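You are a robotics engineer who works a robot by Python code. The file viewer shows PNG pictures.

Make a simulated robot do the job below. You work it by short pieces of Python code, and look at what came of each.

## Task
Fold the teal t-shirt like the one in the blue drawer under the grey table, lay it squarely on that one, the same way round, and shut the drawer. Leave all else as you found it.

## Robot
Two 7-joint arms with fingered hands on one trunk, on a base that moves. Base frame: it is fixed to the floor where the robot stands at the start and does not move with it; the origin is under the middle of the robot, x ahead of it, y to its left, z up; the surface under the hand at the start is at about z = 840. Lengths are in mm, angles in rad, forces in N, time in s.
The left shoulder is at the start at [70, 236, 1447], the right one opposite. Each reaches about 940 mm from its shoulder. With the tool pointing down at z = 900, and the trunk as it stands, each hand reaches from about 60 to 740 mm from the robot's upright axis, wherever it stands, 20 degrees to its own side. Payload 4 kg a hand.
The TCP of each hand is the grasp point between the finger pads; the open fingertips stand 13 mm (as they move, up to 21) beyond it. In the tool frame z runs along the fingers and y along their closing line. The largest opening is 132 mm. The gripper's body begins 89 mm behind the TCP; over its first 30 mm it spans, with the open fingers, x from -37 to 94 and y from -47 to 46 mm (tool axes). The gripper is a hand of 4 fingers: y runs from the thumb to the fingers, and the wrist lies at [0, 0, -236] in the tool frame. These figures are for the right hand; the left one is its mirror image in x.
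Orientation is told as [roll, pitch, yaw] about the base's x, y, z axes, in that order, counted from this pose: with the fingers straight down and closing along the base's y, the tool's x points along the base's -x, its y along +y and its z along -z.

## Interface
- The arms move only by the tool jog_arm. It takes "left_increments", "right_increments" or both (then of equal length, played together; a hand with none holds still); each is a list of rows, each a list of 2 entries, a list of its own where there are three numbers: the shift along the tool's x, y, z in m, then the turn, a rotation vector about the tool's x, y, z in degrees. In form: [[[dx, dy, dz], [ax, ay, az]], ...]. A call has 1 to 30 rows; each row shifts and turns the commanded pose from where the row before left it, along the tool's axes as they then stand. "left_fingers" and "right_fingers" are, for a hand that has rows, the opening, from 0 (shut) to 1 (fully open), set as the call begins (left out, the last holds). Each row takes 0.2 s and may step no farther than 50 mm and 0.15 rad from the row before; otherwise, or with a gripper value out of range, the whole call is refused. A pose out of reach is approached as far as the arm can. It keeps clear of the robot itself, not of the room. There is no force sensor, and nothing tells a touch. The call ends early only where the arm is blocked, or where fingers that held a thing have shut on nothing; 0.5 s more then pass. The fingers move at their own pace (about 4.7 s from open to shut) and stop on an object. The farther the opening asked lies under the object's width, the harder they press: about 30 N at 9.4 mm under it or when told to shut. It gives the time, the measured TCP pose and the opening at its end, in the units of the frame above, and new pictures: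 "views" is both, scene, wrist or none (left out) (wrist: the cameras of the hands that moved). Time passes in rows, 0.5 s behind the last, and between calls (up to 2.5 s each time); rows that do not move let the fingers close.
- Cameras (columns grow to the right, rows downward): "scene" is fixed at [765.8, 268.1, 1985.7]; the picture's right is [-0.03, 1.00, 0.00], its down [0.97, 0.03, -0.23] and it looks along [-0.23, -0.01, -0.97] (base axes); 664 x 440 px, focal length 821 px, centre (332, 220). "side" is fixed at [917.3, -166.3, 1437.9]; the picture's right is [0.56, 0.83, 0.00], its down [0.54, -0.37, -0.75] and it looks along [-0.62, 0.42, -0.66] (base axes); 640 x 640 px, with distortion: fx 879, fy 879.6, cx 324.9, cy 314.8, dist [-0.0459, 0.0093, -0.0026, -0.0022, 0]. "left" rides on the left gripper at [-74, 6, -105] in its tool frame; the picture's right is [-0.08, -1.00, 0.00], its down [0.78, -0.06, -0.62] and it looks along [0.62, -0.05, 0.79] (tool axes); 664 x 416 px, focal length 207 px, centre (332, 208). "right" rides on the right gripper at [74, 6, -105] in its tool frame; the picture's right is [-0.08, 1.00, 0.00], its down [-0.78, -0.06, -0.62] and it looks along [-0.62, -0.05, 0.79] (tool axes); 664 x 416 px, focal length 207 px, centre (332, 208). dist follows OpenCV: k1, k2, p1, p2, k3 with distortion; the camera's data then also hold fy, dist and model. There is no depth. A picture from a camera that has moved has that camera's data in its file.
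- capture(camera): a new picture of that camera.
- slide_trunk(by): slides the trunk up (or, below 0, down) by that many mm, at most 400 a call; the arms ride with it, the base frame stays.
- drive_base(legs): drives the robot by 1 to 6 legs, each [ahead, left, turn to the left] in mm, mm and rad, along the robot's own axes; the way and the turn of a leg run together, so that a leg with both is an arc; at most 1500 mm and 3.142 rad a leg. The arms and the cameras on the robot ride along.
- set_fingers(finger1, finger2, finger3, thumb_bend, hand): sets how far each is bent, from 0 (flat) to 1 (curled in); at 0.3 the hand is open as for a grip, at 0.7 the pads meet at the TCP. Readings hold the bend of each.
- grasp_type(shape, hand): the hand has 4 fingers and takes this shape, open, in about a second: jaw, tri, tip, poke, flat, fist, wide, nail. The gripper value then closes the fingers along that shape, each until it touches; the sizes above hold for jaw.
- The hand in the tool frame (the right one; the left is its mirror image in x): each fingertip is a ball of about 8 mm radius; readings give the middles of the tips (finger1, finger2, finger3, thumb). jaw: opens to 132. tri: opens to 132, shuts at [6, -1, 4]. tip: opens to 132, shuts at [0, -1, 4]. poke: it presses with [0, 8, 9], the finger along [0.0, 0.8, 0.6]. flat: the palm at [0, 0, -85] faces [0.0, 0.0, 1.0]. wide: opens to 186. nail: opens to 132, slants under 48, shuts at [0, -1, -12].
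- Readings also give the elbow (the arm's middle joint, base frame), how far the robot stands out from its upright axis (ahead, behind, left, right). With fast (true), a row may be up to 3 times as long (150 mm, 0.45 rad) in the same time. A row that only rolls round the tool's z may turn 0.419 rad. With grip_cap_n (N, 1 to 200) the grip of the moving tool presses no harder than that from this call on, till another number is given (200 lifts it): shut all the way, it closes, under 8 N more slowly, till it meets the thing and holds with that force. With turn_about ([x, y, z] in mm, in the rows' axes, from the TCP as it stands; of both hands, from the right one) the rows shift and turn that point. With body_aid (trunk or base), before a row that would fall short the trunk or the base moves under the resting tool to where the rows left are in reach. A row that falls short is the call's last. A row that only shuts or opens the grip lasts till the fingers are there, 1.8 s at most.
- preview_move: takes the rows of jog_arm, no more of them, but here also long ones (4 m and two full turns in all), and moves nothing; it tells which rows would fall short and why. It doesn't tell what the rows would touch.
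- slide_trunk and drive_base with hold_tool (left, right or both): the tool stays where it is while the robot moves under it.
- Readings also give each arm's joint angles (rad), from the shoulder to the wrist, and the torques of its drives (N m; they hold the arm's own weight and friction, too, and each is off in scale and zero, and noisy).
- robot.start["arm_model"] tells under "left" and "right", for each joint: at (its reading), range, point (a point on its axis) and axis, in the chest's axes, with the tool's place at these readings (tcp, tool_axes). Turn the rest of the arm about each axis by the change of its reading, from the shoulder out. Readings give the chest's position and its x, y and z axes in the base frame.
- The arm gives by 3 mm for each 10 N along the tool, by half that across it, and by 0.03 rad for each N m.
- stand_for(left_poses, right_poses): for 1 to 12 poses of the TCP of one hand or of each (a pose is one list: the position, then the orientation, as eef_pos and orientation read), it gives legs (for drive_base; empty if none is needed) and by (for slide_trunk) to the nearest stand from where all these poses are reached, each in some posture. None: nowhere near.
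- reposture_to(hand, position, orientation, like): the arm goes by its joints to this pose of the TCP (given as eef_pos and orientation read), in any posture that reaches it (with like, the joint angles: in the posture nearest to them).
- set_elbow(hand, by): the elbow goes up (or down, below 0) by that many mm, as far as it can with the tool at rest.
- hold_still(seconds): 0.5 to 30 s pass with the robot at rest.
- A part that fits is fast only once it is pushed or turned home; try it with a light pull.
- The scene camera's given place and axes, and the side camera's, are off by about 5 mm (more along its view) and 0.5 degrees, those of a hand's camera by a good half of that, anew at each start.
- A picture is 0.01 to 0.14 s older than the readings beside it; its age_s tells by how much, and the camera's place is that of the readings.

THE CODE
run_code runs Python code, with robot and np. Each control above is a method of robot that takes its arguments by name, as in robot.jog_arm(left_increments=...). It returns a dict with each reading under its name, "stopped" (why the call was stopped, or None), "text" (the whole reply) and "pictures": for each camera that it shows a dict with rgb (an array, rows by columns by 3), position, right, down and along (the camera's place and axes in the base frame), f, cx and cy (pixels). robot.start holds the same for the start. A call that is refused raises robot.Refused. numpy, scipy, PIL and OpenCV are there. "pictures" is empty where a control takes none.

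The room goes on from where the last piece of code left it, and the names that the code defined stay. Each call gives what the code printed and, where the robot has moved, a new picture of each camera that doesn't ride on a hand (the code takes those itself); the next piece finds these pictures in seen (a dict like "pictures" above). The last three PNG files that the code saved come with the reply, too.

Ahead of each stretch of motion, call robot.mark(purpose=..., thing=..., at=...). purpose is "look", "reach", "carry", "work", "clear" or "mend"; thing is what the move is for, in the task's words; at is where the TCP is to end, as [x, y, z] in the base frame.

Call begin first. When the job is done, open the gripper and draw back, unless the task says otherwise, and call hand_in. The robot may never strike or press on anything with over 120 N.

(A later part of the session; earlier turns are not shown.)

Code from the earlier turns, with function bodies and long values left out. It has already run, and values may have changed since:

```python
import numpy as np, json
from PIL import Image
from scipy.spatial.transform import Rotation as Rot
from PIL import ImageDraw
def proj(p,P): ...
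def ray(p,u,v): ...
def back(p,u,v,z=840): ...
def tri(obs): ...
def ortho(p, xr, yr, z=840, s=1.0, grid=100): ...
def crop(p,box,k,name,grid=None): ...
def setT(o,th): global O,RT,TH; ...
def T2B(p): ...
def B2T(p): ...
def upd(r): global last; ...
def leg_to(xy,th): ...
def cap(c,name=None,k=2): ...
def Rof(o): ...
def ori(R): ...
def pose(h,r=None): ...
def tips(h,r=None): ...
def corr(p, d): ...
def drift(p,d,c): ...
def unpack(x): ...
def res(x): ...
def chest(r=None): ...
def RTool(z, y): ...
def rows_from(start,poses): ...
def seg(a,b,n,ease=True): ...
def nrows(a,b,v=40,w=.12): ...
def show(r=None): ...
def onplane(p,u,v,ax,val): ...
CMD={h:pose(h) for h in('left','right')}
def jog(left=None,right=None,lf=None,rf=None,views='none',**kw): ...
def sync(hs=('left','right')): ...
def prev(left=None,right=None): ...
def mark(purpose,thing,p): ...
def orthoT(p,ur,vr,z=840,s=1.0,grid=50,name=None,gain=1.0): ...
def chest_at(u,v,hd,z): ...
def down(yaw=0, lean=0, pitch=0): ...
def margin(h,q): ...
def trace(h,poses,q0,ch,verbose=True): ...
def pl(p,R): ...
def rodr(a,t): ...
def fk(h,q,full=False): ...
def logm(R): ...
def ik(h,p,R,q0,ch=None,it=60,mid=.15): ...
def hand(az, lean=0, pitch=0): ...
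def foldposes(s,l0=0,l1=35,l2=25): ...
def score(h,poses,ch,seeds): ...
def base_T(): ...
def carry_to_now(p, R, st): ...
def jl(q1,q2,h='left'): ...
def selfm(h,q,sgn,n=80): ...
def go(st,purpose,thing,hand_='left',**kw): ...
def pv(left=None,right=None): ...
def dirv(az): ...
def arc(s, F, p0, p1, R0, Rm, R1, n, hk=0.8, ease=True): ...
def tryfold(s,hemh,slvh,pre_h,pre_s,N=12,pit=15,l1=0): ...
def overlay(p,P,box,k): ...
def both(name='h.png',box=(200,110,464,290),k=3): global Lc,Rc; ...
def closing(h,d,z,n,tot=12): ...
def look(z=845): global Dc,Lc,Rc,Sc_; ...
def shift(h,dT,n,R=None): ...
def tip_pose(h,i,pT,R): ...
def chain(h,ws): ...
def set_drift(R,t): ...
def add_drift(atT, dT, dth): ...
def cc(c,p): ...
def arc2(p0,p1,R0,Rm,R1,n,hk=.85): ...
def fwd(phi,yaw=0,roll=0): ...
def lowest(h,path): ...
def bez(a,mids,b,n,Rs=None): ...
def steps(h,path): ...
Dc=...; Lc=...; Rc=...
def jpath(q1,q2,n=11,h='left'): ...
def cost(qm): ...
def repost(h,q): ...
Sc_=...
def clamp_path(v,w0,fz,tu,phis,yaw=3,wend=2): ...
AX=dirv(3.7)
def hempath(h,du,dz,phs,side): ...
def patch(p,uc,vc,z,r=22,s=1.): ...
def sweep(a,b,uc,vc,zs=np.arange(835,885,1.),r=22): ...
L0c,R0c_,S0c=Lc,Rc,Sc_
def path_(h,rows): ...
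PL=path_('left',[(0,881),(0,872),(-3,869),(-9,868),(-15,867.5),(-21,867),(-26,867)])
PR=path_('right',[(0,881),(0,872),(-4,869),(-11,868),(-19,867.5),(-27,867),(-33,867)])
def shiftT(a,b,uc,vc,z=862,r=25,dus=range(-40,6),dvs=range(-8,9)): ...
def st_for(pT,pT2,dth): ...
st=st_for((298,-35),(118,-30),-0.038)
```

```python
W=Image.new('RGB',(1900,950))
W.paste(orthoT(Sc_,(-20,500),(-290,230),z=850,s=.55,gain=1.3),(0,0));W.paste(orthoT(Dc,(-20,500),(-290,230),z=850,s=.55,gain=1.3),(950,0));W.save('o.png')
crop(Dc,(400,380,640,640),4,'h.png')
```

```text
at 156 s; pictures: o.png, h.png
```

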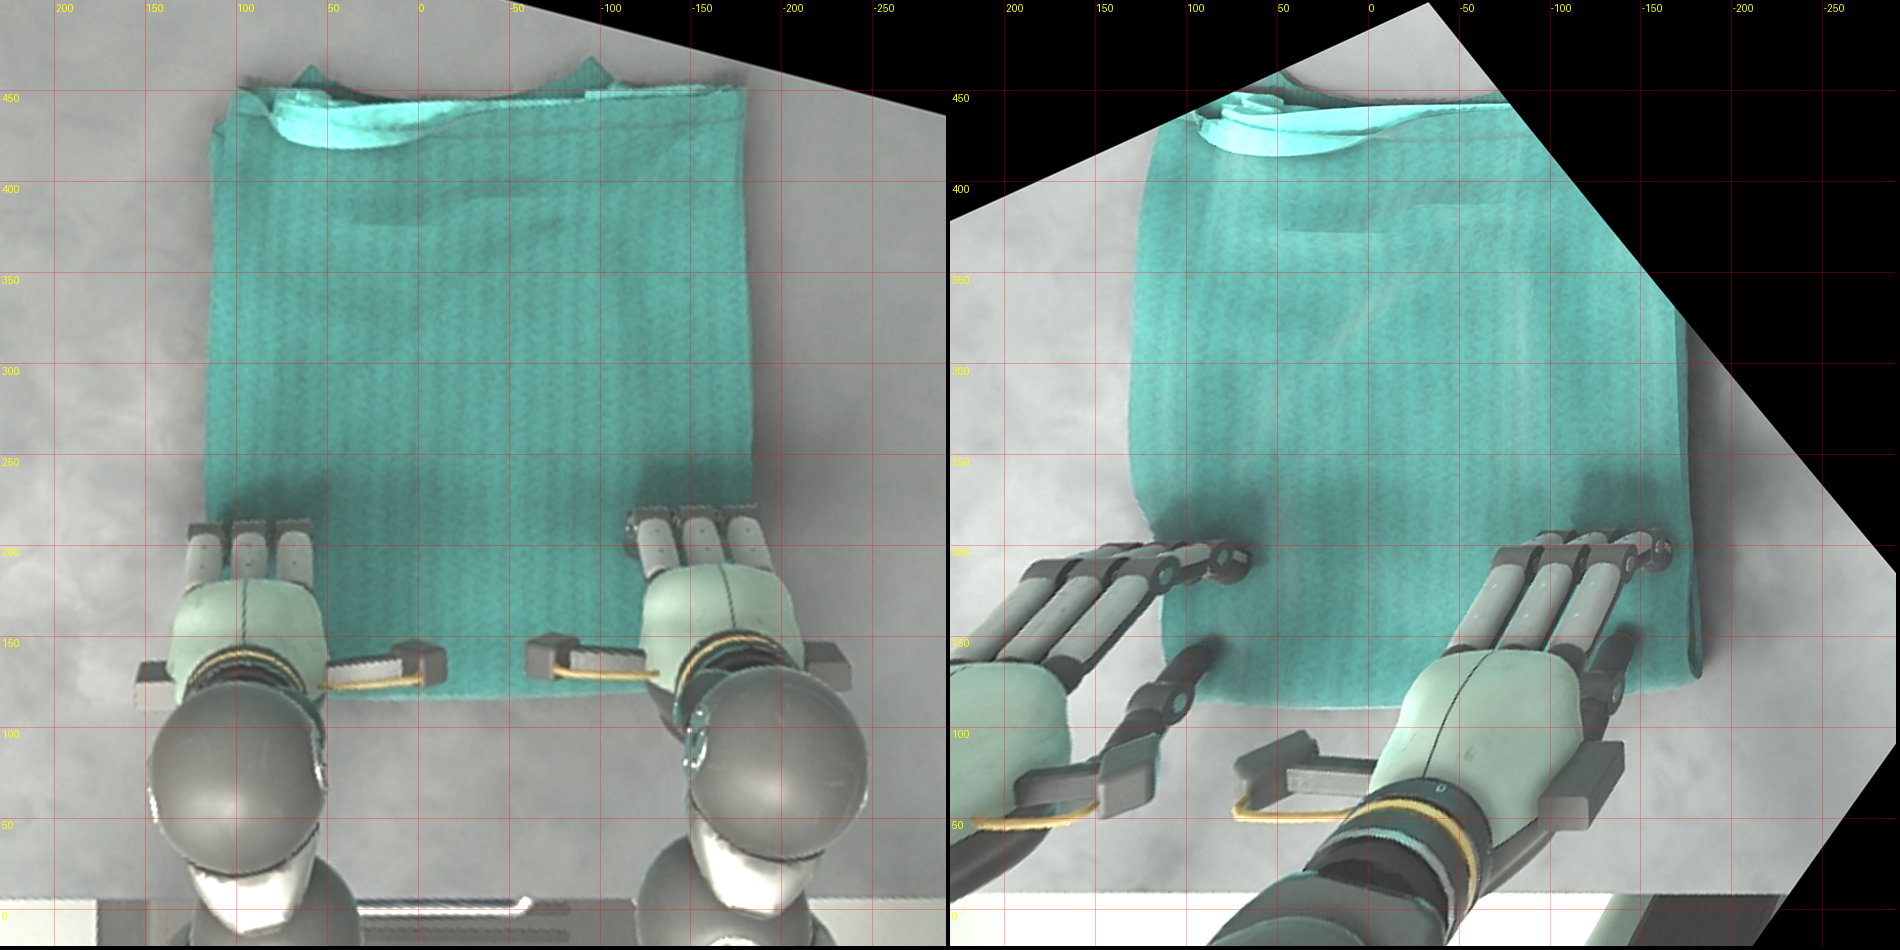

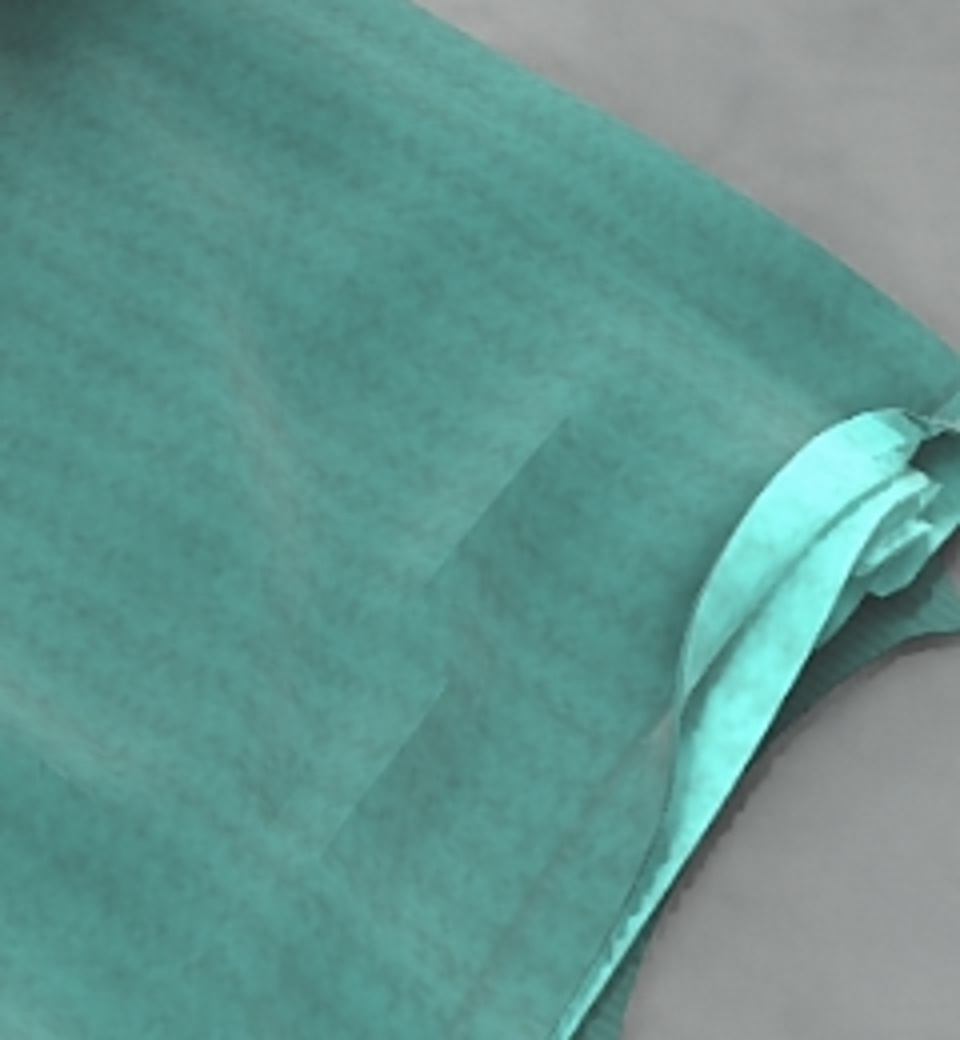

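```python
st=st_for((114,-35),(-32,-30),-0.014);print(st)
go(st,'carry','teal t-shirt (slide the bundle to the table edge)');look(850)
W=Image.new('RGB',(1900,950))
W.paste(orthoT(Sc_,(-120,400),(-290,230),z=842,s=.55,gain=1.3),(0,0));W.paste(orthoT(Dc,(-120,400),(-290,230),z=842,s=.55,gain=1.3),(950,0));W.save('o.png')
```

```text
(np.float64(-466.16956536571087), np.float64(-8.443112114776762), np.float64(-0.016999999999999946))
[-145.84546647396047, 9.622429147058853, -0.014000000000000012]
t 157.8 stopped None base [-133.8, -49.1, 0.255] chest [-132.2, -49.1, 1420.9]
left T [ 21.6  88.4 869.1] z [ 0.019  0.002 -1.   ] y [1.    0.001 0.019] w 32.8 q [0.185, 0.031, -0.538, 1.566, 0.74, -1.735, -0.183] elb [-302.  222. 1084.]
right T [  24.  -139.1  868.1] z [ 0.017 -0.004 -1.   ] y [1.    0.005 0.017] w 33.2 q [0.188, 0.037, -0.489, 1.557, 0.737, -1.731, -0.278] elb [-309. -242. 1085.]
(np.float64(-465.2111867854183), np.float64(-5.03403703995371), np.float64(-0.022999999999999965))
at 158 s; pictures: scene, side, h.png, o.png
```

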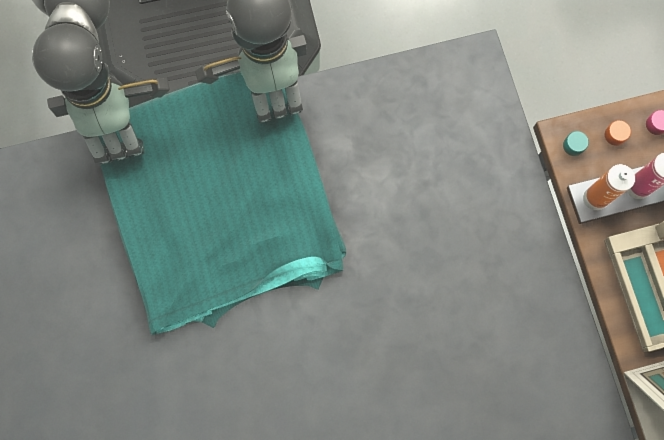

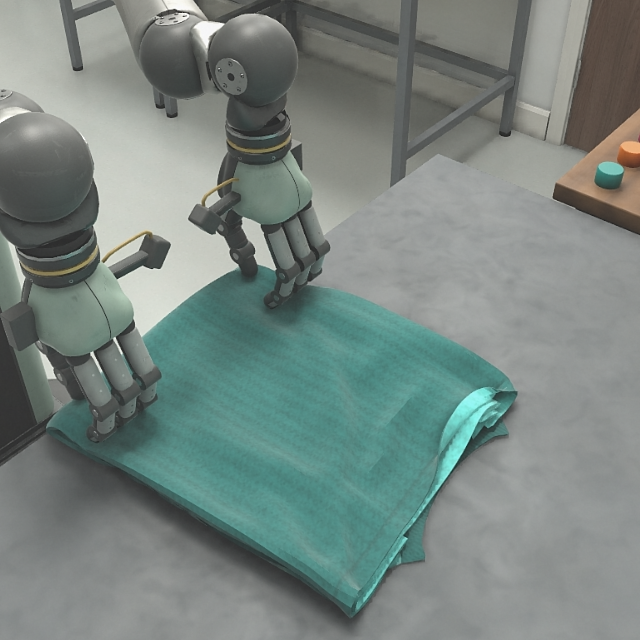

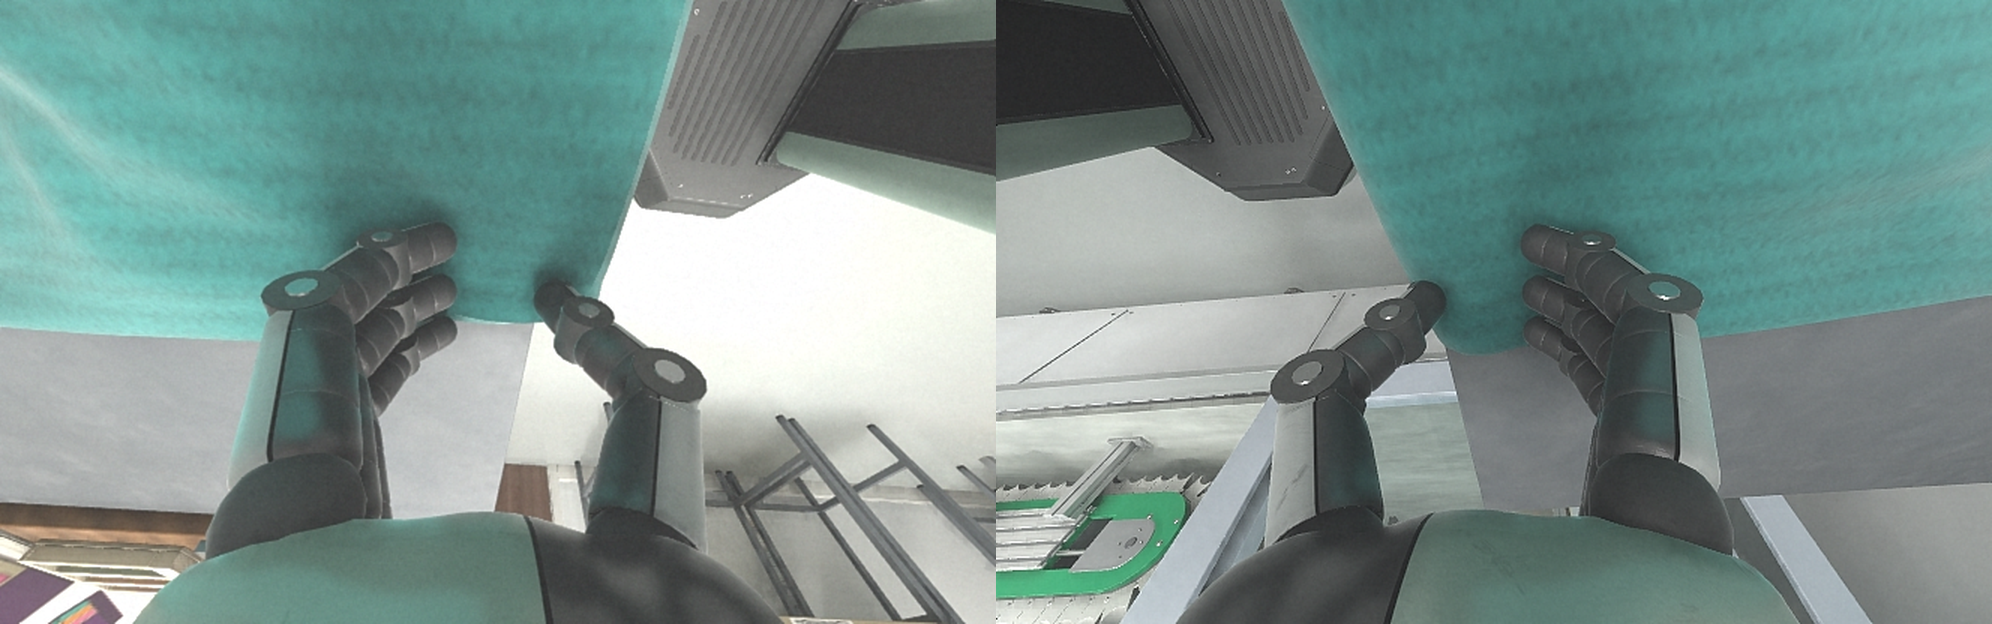

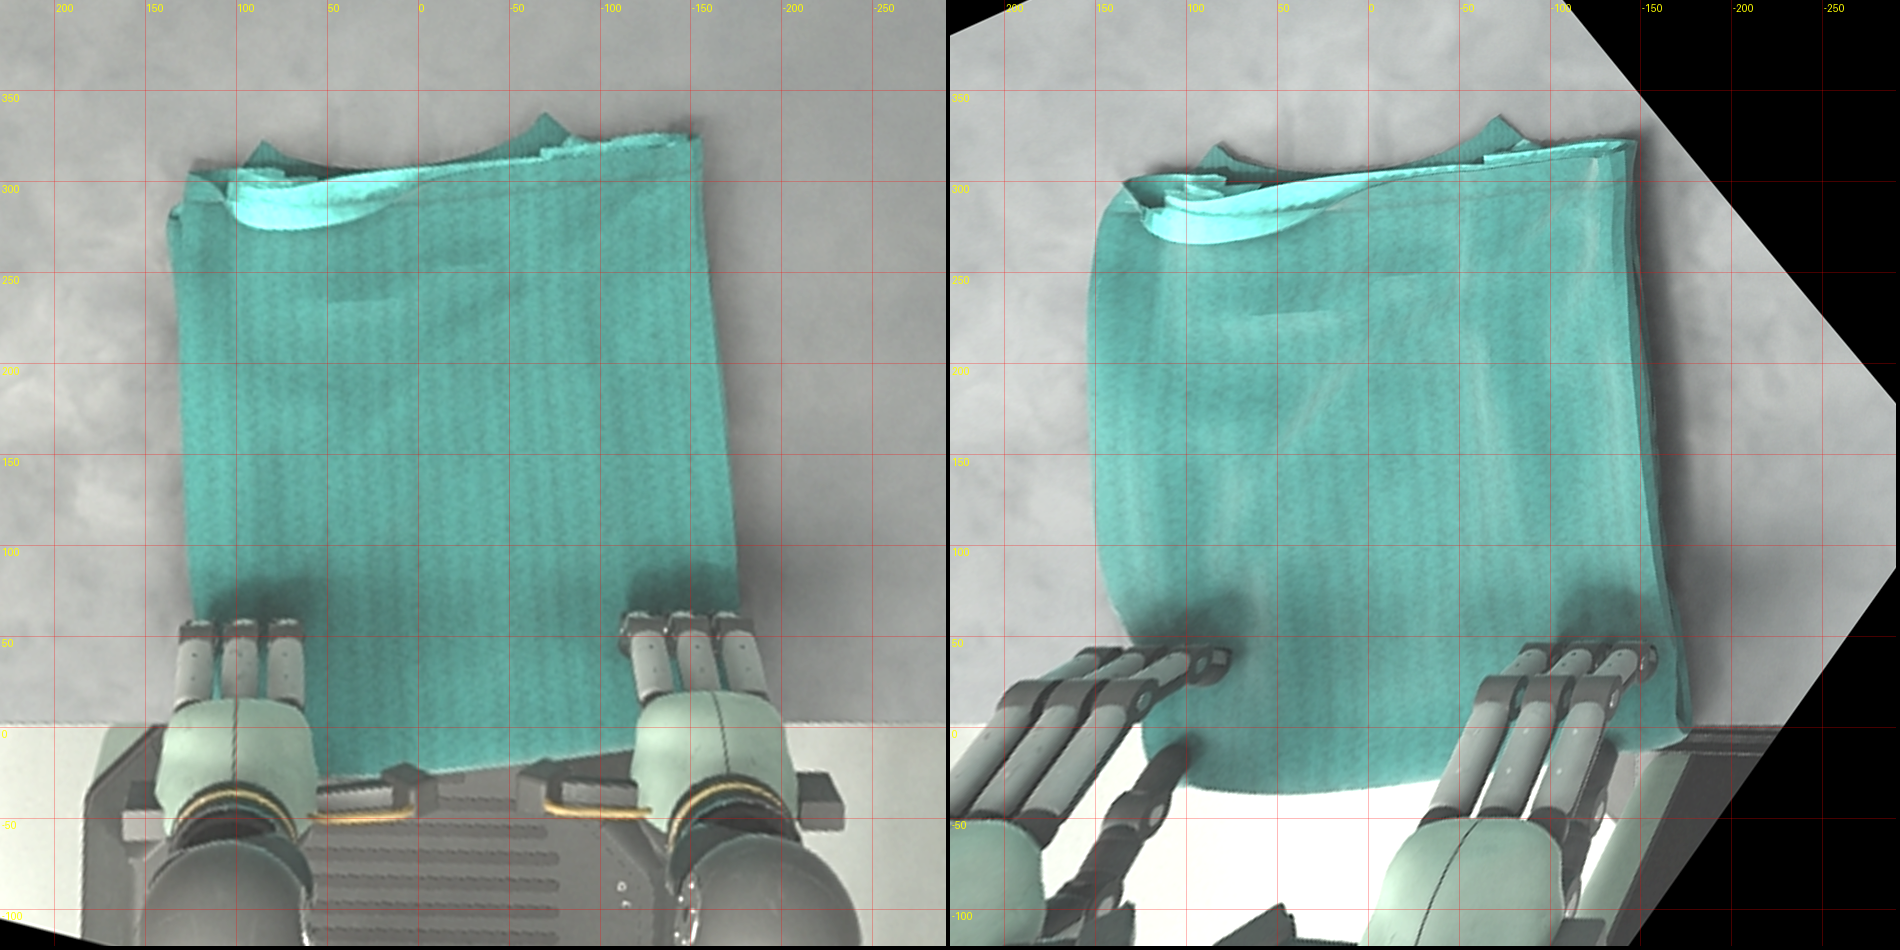

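```python
AX=np.array([1.,0,0])
PL=path_('left',[(0,865),(0,864),(-1,864),(-2,864),(-3,864),(-4,864)])
PR=path_('right',[(0,863),(0,861),(-5,861),(-12,861),(-19,861),(-24,861)])
mark('carry','teal t-shirt (slide the bundle to the table edge)',PR[-1][0])
jog(PL,PR);show();look(850)
W=Image.new('RGB',(1900,950))
W.paste(orthoT(Sc_,(-120,400),(-290,230),z=842,s=.55,gain=1.3),(0,0));W.paste(orthoT(Dc,(-120,400),(-290,230),z=842,s=.55,gain=1.3),(950,0));W.save('o.png')
```

```text
left err(T) [ 1.3 -0.4  1.1] rot [-0.002 -0.004 -0.   ]
right err(T) [ 1.1 -0.3  1. ] rot [ 0.001 -0.006  0.001]
t 159.8 stopped None base [-133.6, -49.0, 0.255] chest [-132.2, -49.0, 1420.9]
left T [ 18.9  88.  865.1] z [ 0.023  0.    -1.   ] y [1.    0.001 0.023] w 33.2 q [0.173, 0.03, -0.536, 1.569, 0.74, -1.719, -0.185] elb [-305.  221. 1083.]
right T [   1.1 -139.5  862. ] z [ 0.023 -0.003 -1.   ] y [1.    0.006 0.023] w 34.0 q [0.127, 0.065, -0.513, 1.623, 0.749, -1.723, -0.264] elb [-331. -250. 1080.]
at 160 s; pictures: scene, side, h.png, o.png
```

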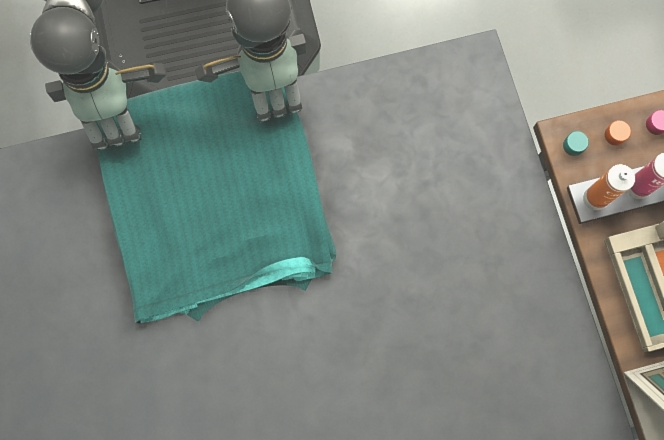

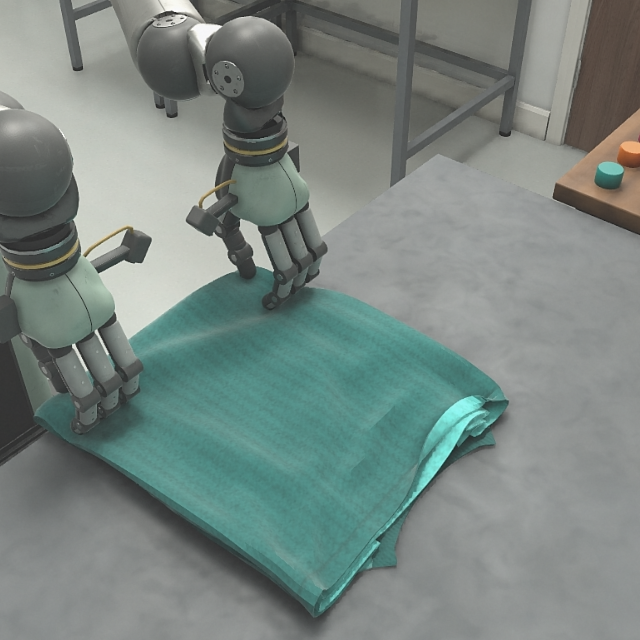

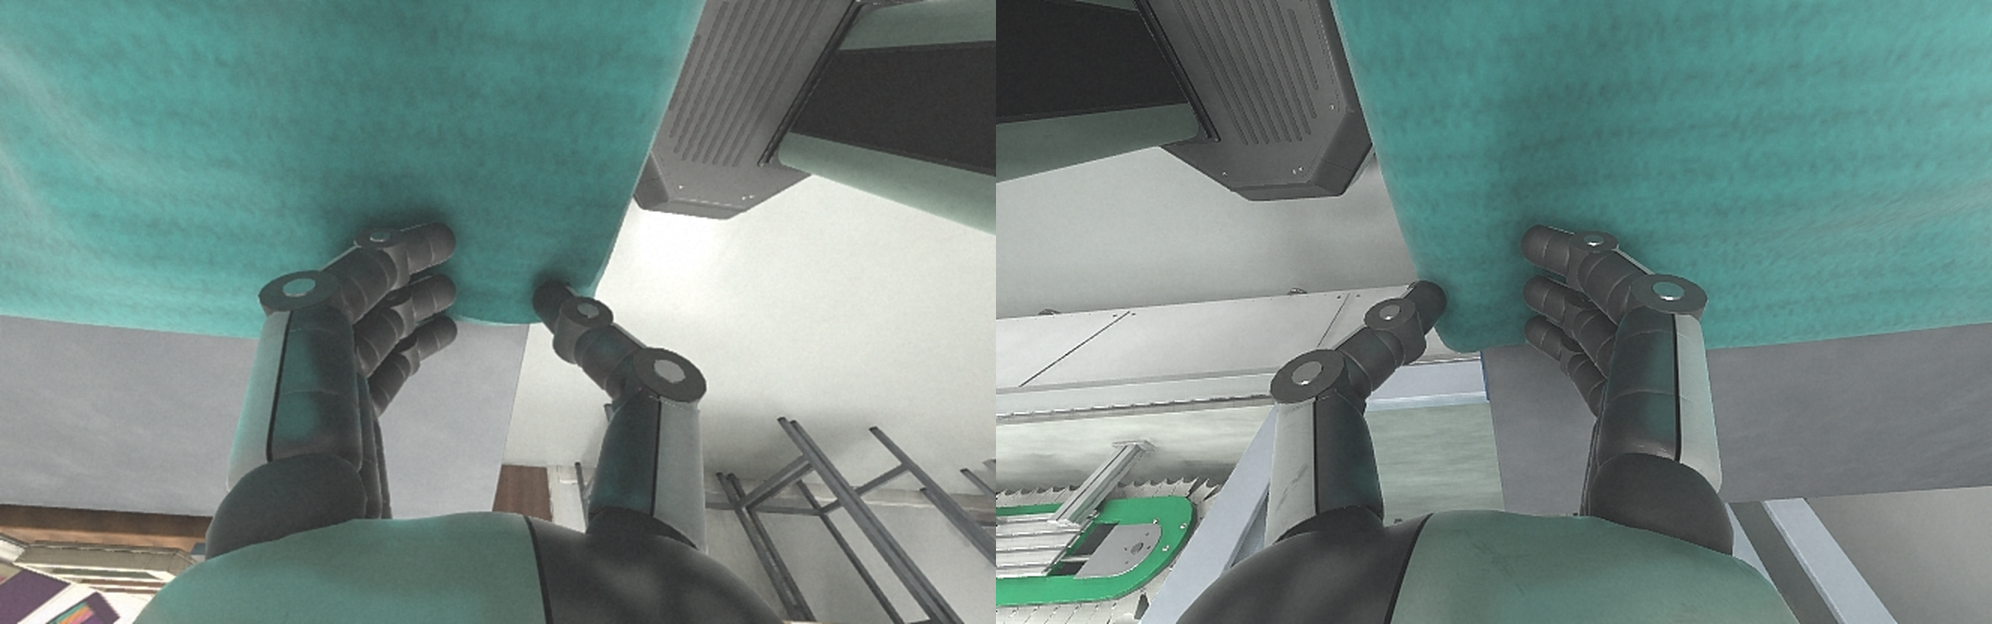

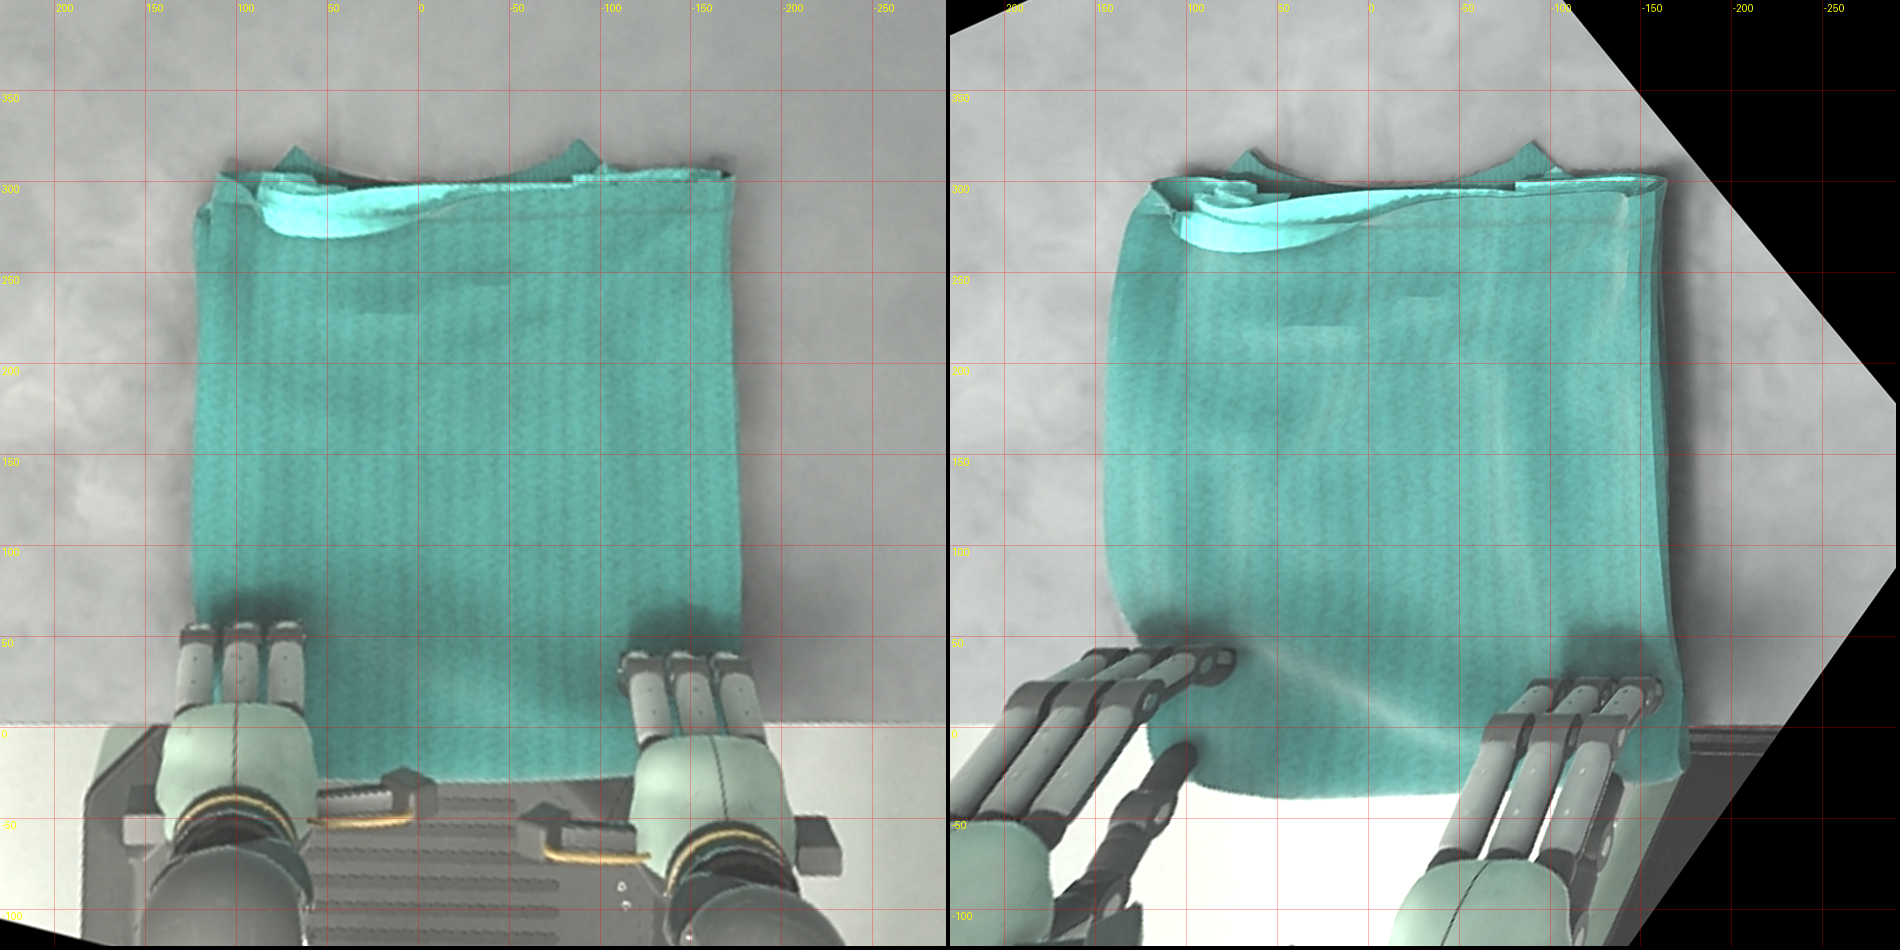

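```python
QN=np.array([0.1,0.05,-0.6,1.9,0.9,-1.2,-0.3])
def segd(a,b,c,d):
    t=np.linspace(0,1,8)[:,None];P=a+(b-a)*t;Q=c+(d-c)*t
    return np.linalg.norm(P[:,None]-Q[None],axis=2).min()
def laypath(uc,ph0,ph1,lean=0,ss=(0,.25,.5,.75,1)):
    out={}
    for h,du in(('left',116),('right',-116)):
        out[h]=[(T2B([uc+du,220-338*s,1055-307*s]),fwd(ph0+(ph1-ph0)*s,-90)@Rot.from_rotvec([0,np.radians(lean),0]).as_matrix()) for s in ss]
    return out
print(RT.T@laypath(-173,90,90,20)['left'][0][1])
def quick(st,zs,lp):
    worst=1e9
    for h,sg in(('left',1),('right',-1)):
        for (p,R),z in zip(lp[h],zs):
            c,C=chest_at(*st,z);w=C.T@(p-236*R[:,2]-c);d=np.linalg.norm(w-[70,236*sg,0])
            worst=min(worst,690-d,d-290,(w[0]-230)-max(0,-w[1]*sg-0)*.9)
    return worst
res=[]
for lean in(0,20):
  for ph0 in(40,55,70,85):
    lp=laypath(-173,ph0,82,lean)
    for hd in(-90,-75,-60,-45,-30):
      for ub in range(-800,-310,40):
        for vb in range(100,720,40):
          for z in(1250,1320,1390):
            res.append((quick((ub,vb,np.radians(hd)),[z]*5,lp),lean,ph0,hd,ub,vb,z))
res.sort(reverse=True)
for lean in(0,20):
    for hd in(-90,-75,-60,-45,-30):
        print([tuple(np.round(r)) for r in res if r[1]==lean and r[3]==hd][:1])
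```

```text
[[ 0.94   0.     0.342]
 [ 0.    -1.    -0.   ]
 [ 0.342  0.    -0.94 ]]
[(np.float64(-16.0), np.float64(0.0), np.float64(85.0), np.float64(-90.0), np.float64(-320.0), np.float64(580.0), np.float64(1250.0))]
[(np.float64(11.0), np.float64(0.0), np.float64(85.0), np.float64(-75.0), np.float64(-360.0), np.float64(540.0), np.float64(1250.0))]
[(np.float64(15.0), np.float64(0.0), np.float64(85.0), np.float64(-60.0), np.float64(-440.0), np.float64(460.0), np.float64(1250.0))]
[(np.float64(-16.0), np.float64(0.0), np.float64(85.0), np.float64(-45.0), np.float64(-440.0), np.float64(420.0), np.float64(1250.0))]
[(np.float64(-22.0), np.float64(0.0), np.float64(85.0), np.float64(-30.0), np.float64(-520.0), np.float64(340.0), np.float64(1250.0))]
[(np.float64(-13.0), np.float64(20.0), np.float64(85.0), np.float64(-90.0), np.float64(-320.0), np.float64(580.0), np.float64(1250.0))]
[(np.float64(6.0), np.float64(20.0), np.float64(85.0), np.float64(-75.0), np.float64(-440.0), np.float64(540.0), np.float64(1250.0))]
[(np.float64(8.0), np.float64(20.0), np.float64(85.0), np.float64(-60.0), np.float64(-520.0), np.float64(460.0), np.float64(1250.0))]
[(np.float64(-19.0), np.float64(20.0), np.float64(85.0), np.float64(-45.0), np.float64(-520.0), np.float64(420.0), np.float64(1250.0))]
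[(np.float64(-28.0), np.float64(20.0), np.float64(85.0), np.float64(-30.0), np.float64(-600.0), np.float64(340.0), np.float64(1250.0))]
at 160 s; pictures: none, as the robot has not moved
```

```python
for px in((400,180),(505,132),(160,110),(172,115),(78,68)):
    print(px,B2T(onplane(Dc,px[0],px[1],2,0)).round(0))
PL=bez(CMD['left'],[(20,88,900)],(T2B([35,92,965]),fwd(72,0)),5)
PR=bez(CMD['right'],[(2,-139,900)],(T2B([25,-125,950]),fwd(72,0)),5)
print(steps('left',PL),steps('right',PR));t=pv(PL,PR);print(t)
if 'every row' in t:
    mark('clear','teal t-shirt',PL[-1][0])
    jog(PL,PR,lf=.33,rf=.33)
    go((-720,0,0),'reach','blue drawer (handle)','right')
    mark('reach','blue drawer (handle)',pose('right')[0]-[0,0,95])
    upd(robot.slide_trunk(by=-95));sync();show();look(840)
```

```text
(400, 180) [-621. 1612.    0.]
(505, 132) [-404. 2023.    0.]
(160, 110) [-1508.  1693.     0.]
(172, 115) [-1453.  1679.     0.]
(78, 68) [-1950.  1845.     0.]
(np.float64(23.5), np.float64(0.068)) (np.float64(21.6), np.float64(0.068))
every row is in reach
left err(T) [-0.5 -0.  -0.4] rot [-0.     0.002  0.002]
right err(T) [ 0.1 -0.3 -0.1] rot [ 0.     0.003 -0.   ]
[-255.02841656438696, 2.1564162522199064, 0.022999999999999965]
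t 164.1 stopped None base [-382.6, -116.8, 0.279] chest [-381.2, -116.4, 1421.0]
left T [-225.7  106.1  964.5] z [ 0.306  0.006 -0.952] y [0.952 0.02  0.306] w 43.6 q [0.209, 0.264, -0.75, 1.939, 0.78, -1.735, 0.026] elb [-560.  303. 1093.]
right T [-230.9 -111.7  949.9] z [ 0.31   0.006 -0.951] y [0.951 0.02  0.31 ] w 43.2 q [0.159, 0.239, -0.716, 1.929, 0.794, -1.682, -0.065] elb [-578. -300. 1087.]
(np.float64(-723.0379292648128), np.float64(-1.8558516356625716), np.float64(0.0010000000000000564))
t 165.8 stopped None base [-382.5, -116.8, 0.279] chest [-381.2, -116.3, 1326.0]
left T [-225.9  106.6  870.2] z [ 0.308  0.006 -0.951] y [0.951 0.02  0.308] w 43.6 q [0.211, 0.265, -0.752, 1.943, 0.784, -1.737, 0.024] elb [-560.  304.  998.]
right T [-230.9 -112.2  855.7] z [ 0.31   0.006 -0.951] y [0.951 0.02  0.31 ] w 43.2 q [0.159, 0.243, -0.716, 1.932, 0.794, -1.682, -0.065] elb [-577. -300.  992.]
at 166 s; pictures: scene, side, h.png, o.png
```

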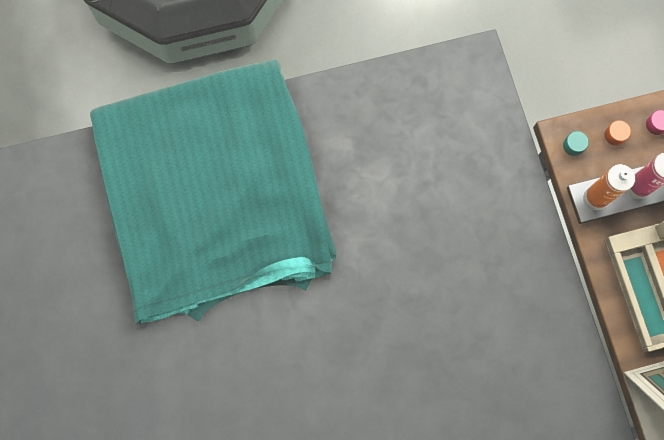

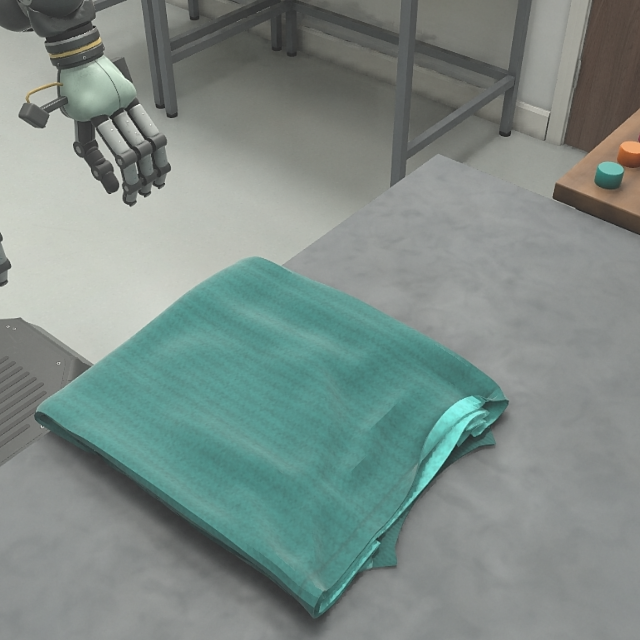

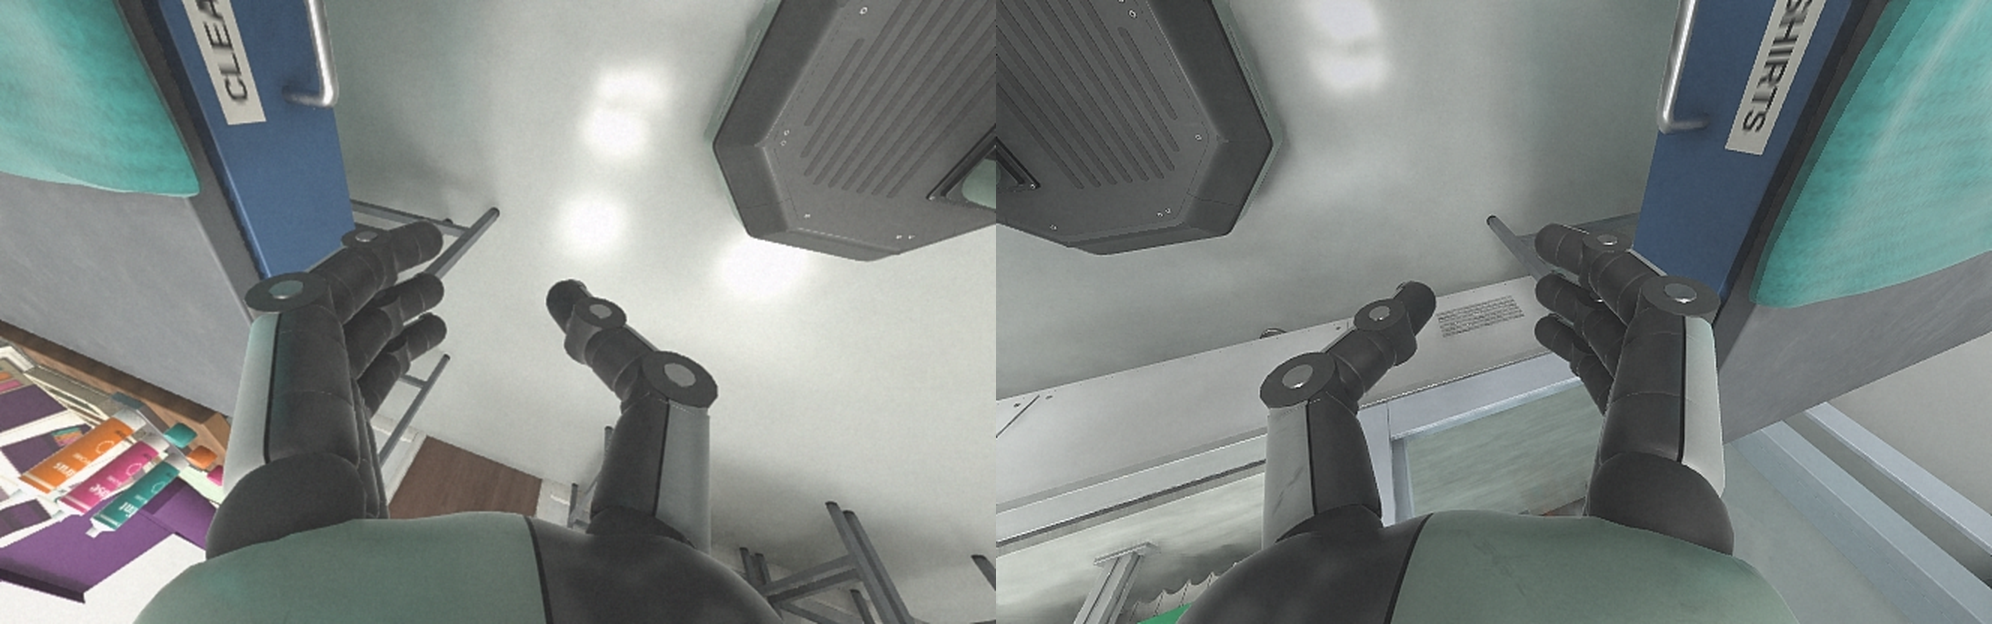

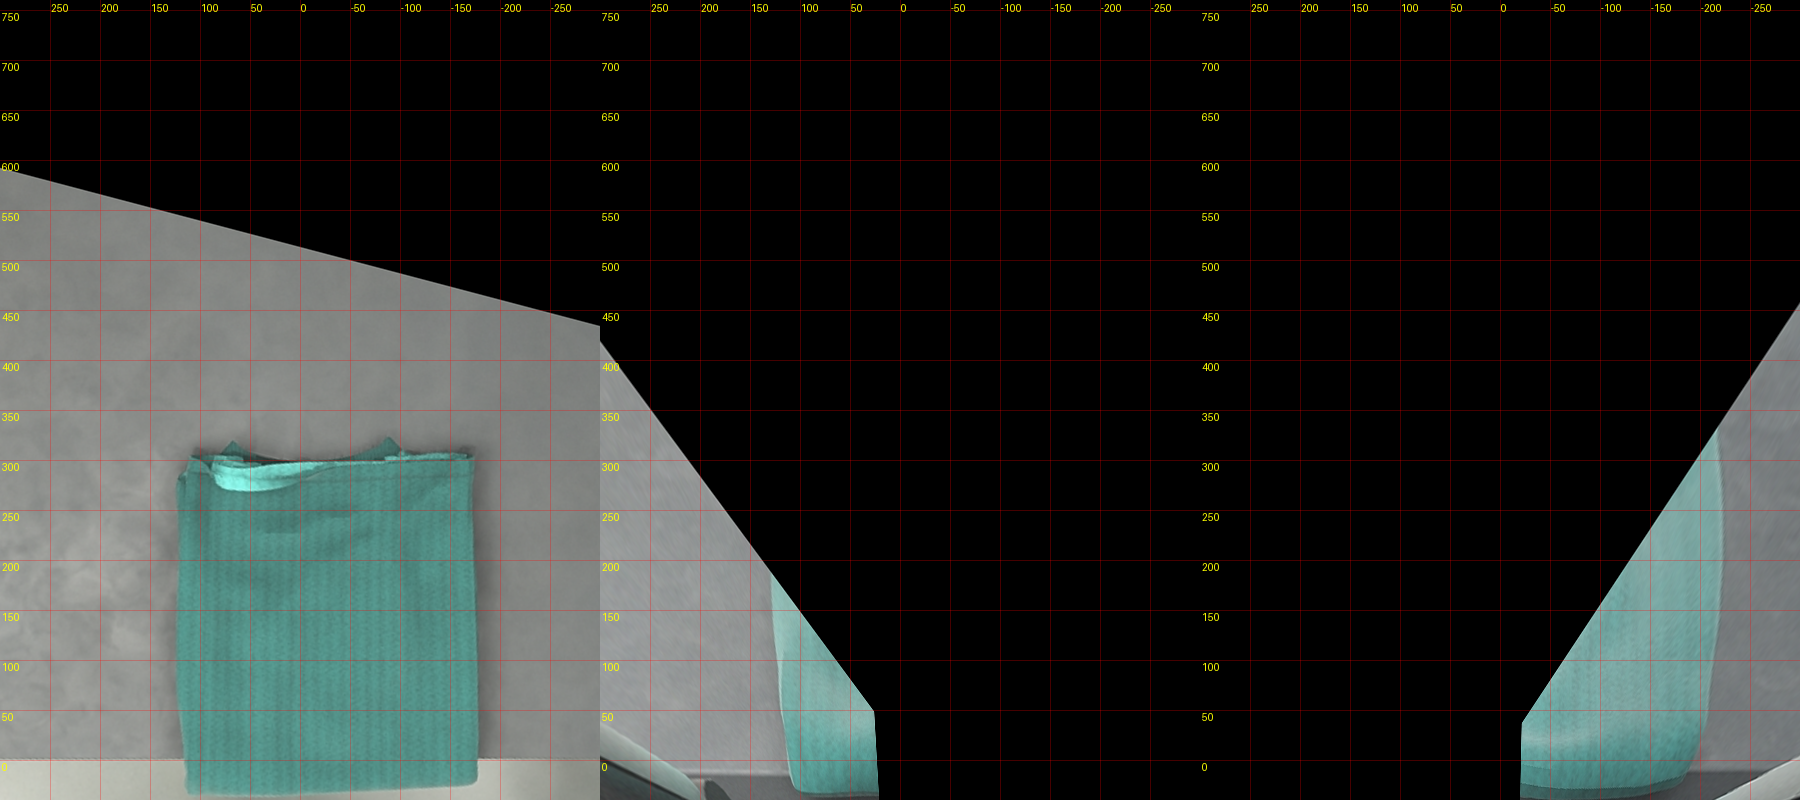

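```python
def draw(p,lines,k=3,box=None):
    I=Image.fromarray(p['rgb']);I=I.resize((I.width*k,I.height*k),Image.BICUBIC);D=ImageDraw.Draw(I)
    for a,b in lines:
        P=np.linspace(a,b,20);uv,zz=proj(p,T2B(P));uv=(uv+.5)*k
        pts=[tuple(q) for q,z in zip(uv,zz) if z>20]
        if len(pts)>1:D.line(pts,fill=(255,0,0),width=1)
    return I.crop([b*k for b in box]) if box else I
def LN(tr):
    return [([0,-451,840],[0,451,840]),([0,-451,815],[0,451,815]),([-40-tr,-66,744],[-40-tr,66,744]),([-40-tr,66,744],[-tr,66,744]),([-40-tr,-66,744],[-tr,-66,744]),
     ([-tr,-275,700],[-tr,275,700]),([-tr,275,700],[-tr,275,810]),([-tr,-275,700],[-tr,-275,810])]
a=draw(Lc,LN(7),4,(60,0,300,240));b=draw(Rc,LN(7),4,(364,0,604,240));W=Image.new('RGB',(1920,960));W.paste(a,(0,0));W.paste(b,(960,0));W.save('h.png')
tp=B2T(tips('left'));I=draw(Dc,[(t-[0,0,3],t+[0,0,3]) for t in tp]+[(t-[3,0,0],t+[3,0,0]) for t in tp],6,(40,100,200,230));I.save('a.png')
```

```text
at 166 s; pictures: h.png, a.png
```

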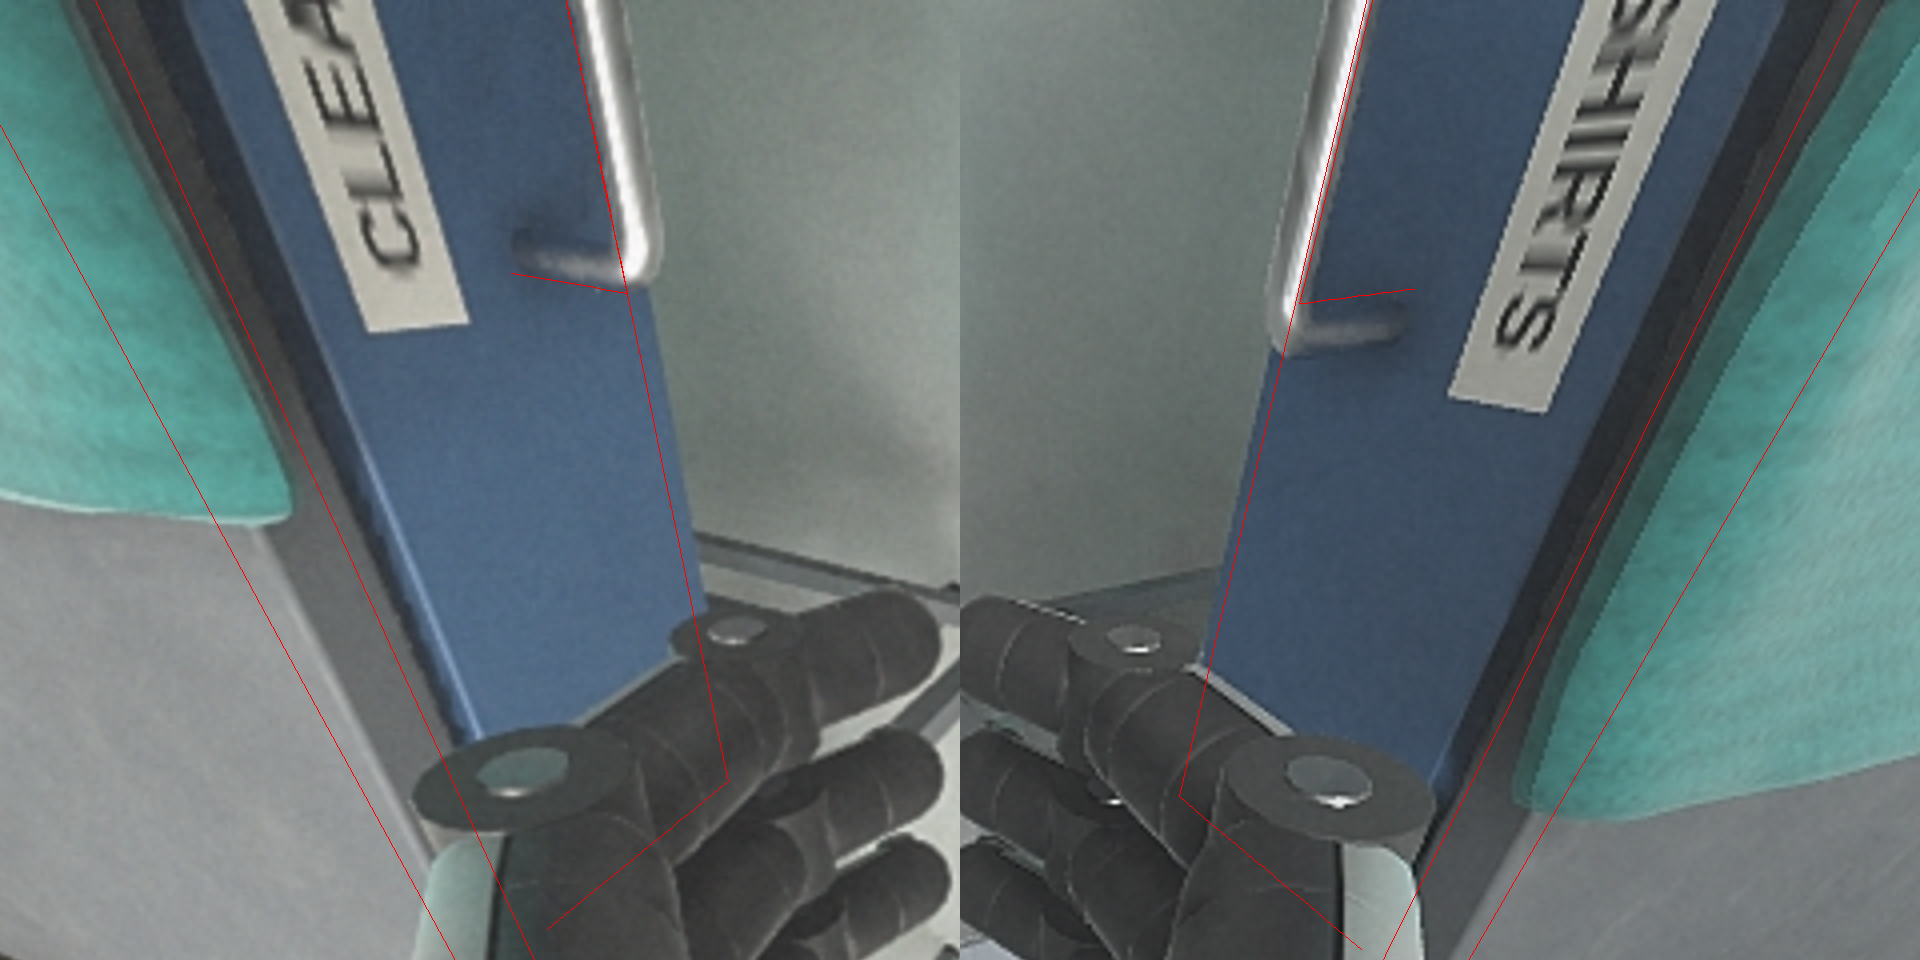

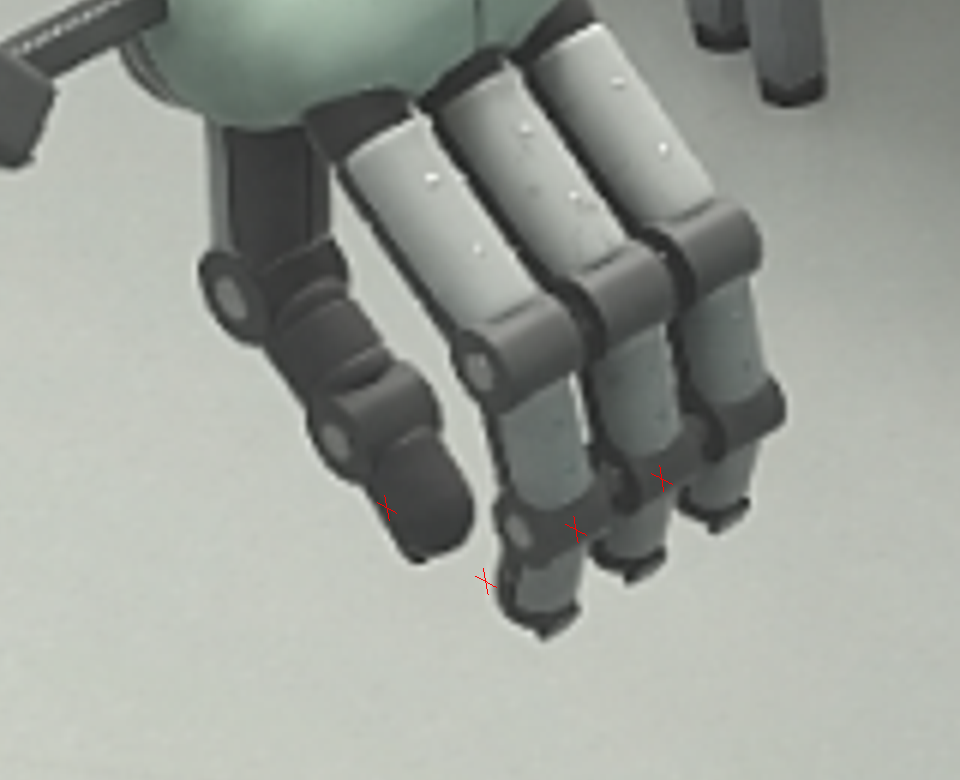

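```python
add_drift((-230,0),(7,8),0.0);sync();look(840)
a=draw(Lc,LN(7),4,(60,0,300,240));b=draw(Rc,LN(7),4,(364,0,604,240));W=Image.new('RGB',(1920,960));W.paste(a,(0,0));W.paste(b,(960,0));W.save('h.png')
tp=B2T(tips('left'));I=draw(Dc,[(t-[0,0,3],t+[0,0,3]) for t in tp]+[(t-[3,0,0],t+[3,0,0]) for t in tp],6,(40,100,200,230));I.save('o.png');show();print(base_T())
```

```text
t 165.8 stopped None base [-382.5, -116.8, 0.279] chest [-381.2, -116.3, 1326.0]
left T [-218.9  114.6  870.2] z [ 0.308  0.006 -0.951] y [0.951 0.02  0.308] w 43.6 q [0.211, 0.265, -0.752, 1.943, 0.784, -1.737, 0.024] elb [-553.  312.  998.]
right T [-223.9 -104.2  855.7] z [ 0.31   0.006 -0.951] y [0.951 0.02  0.31 ] w 43.2 q [0.159, 0.243, -0.716, 1.932, 0.794, -1.682, -0.065] elb [-570. -292.  992.]
(np.float64(-715.9417686420999), np.float64(6.116705065711661), np.float64(0.0010000000000000564))
at 166 s; pictures: h.png, o.png
```

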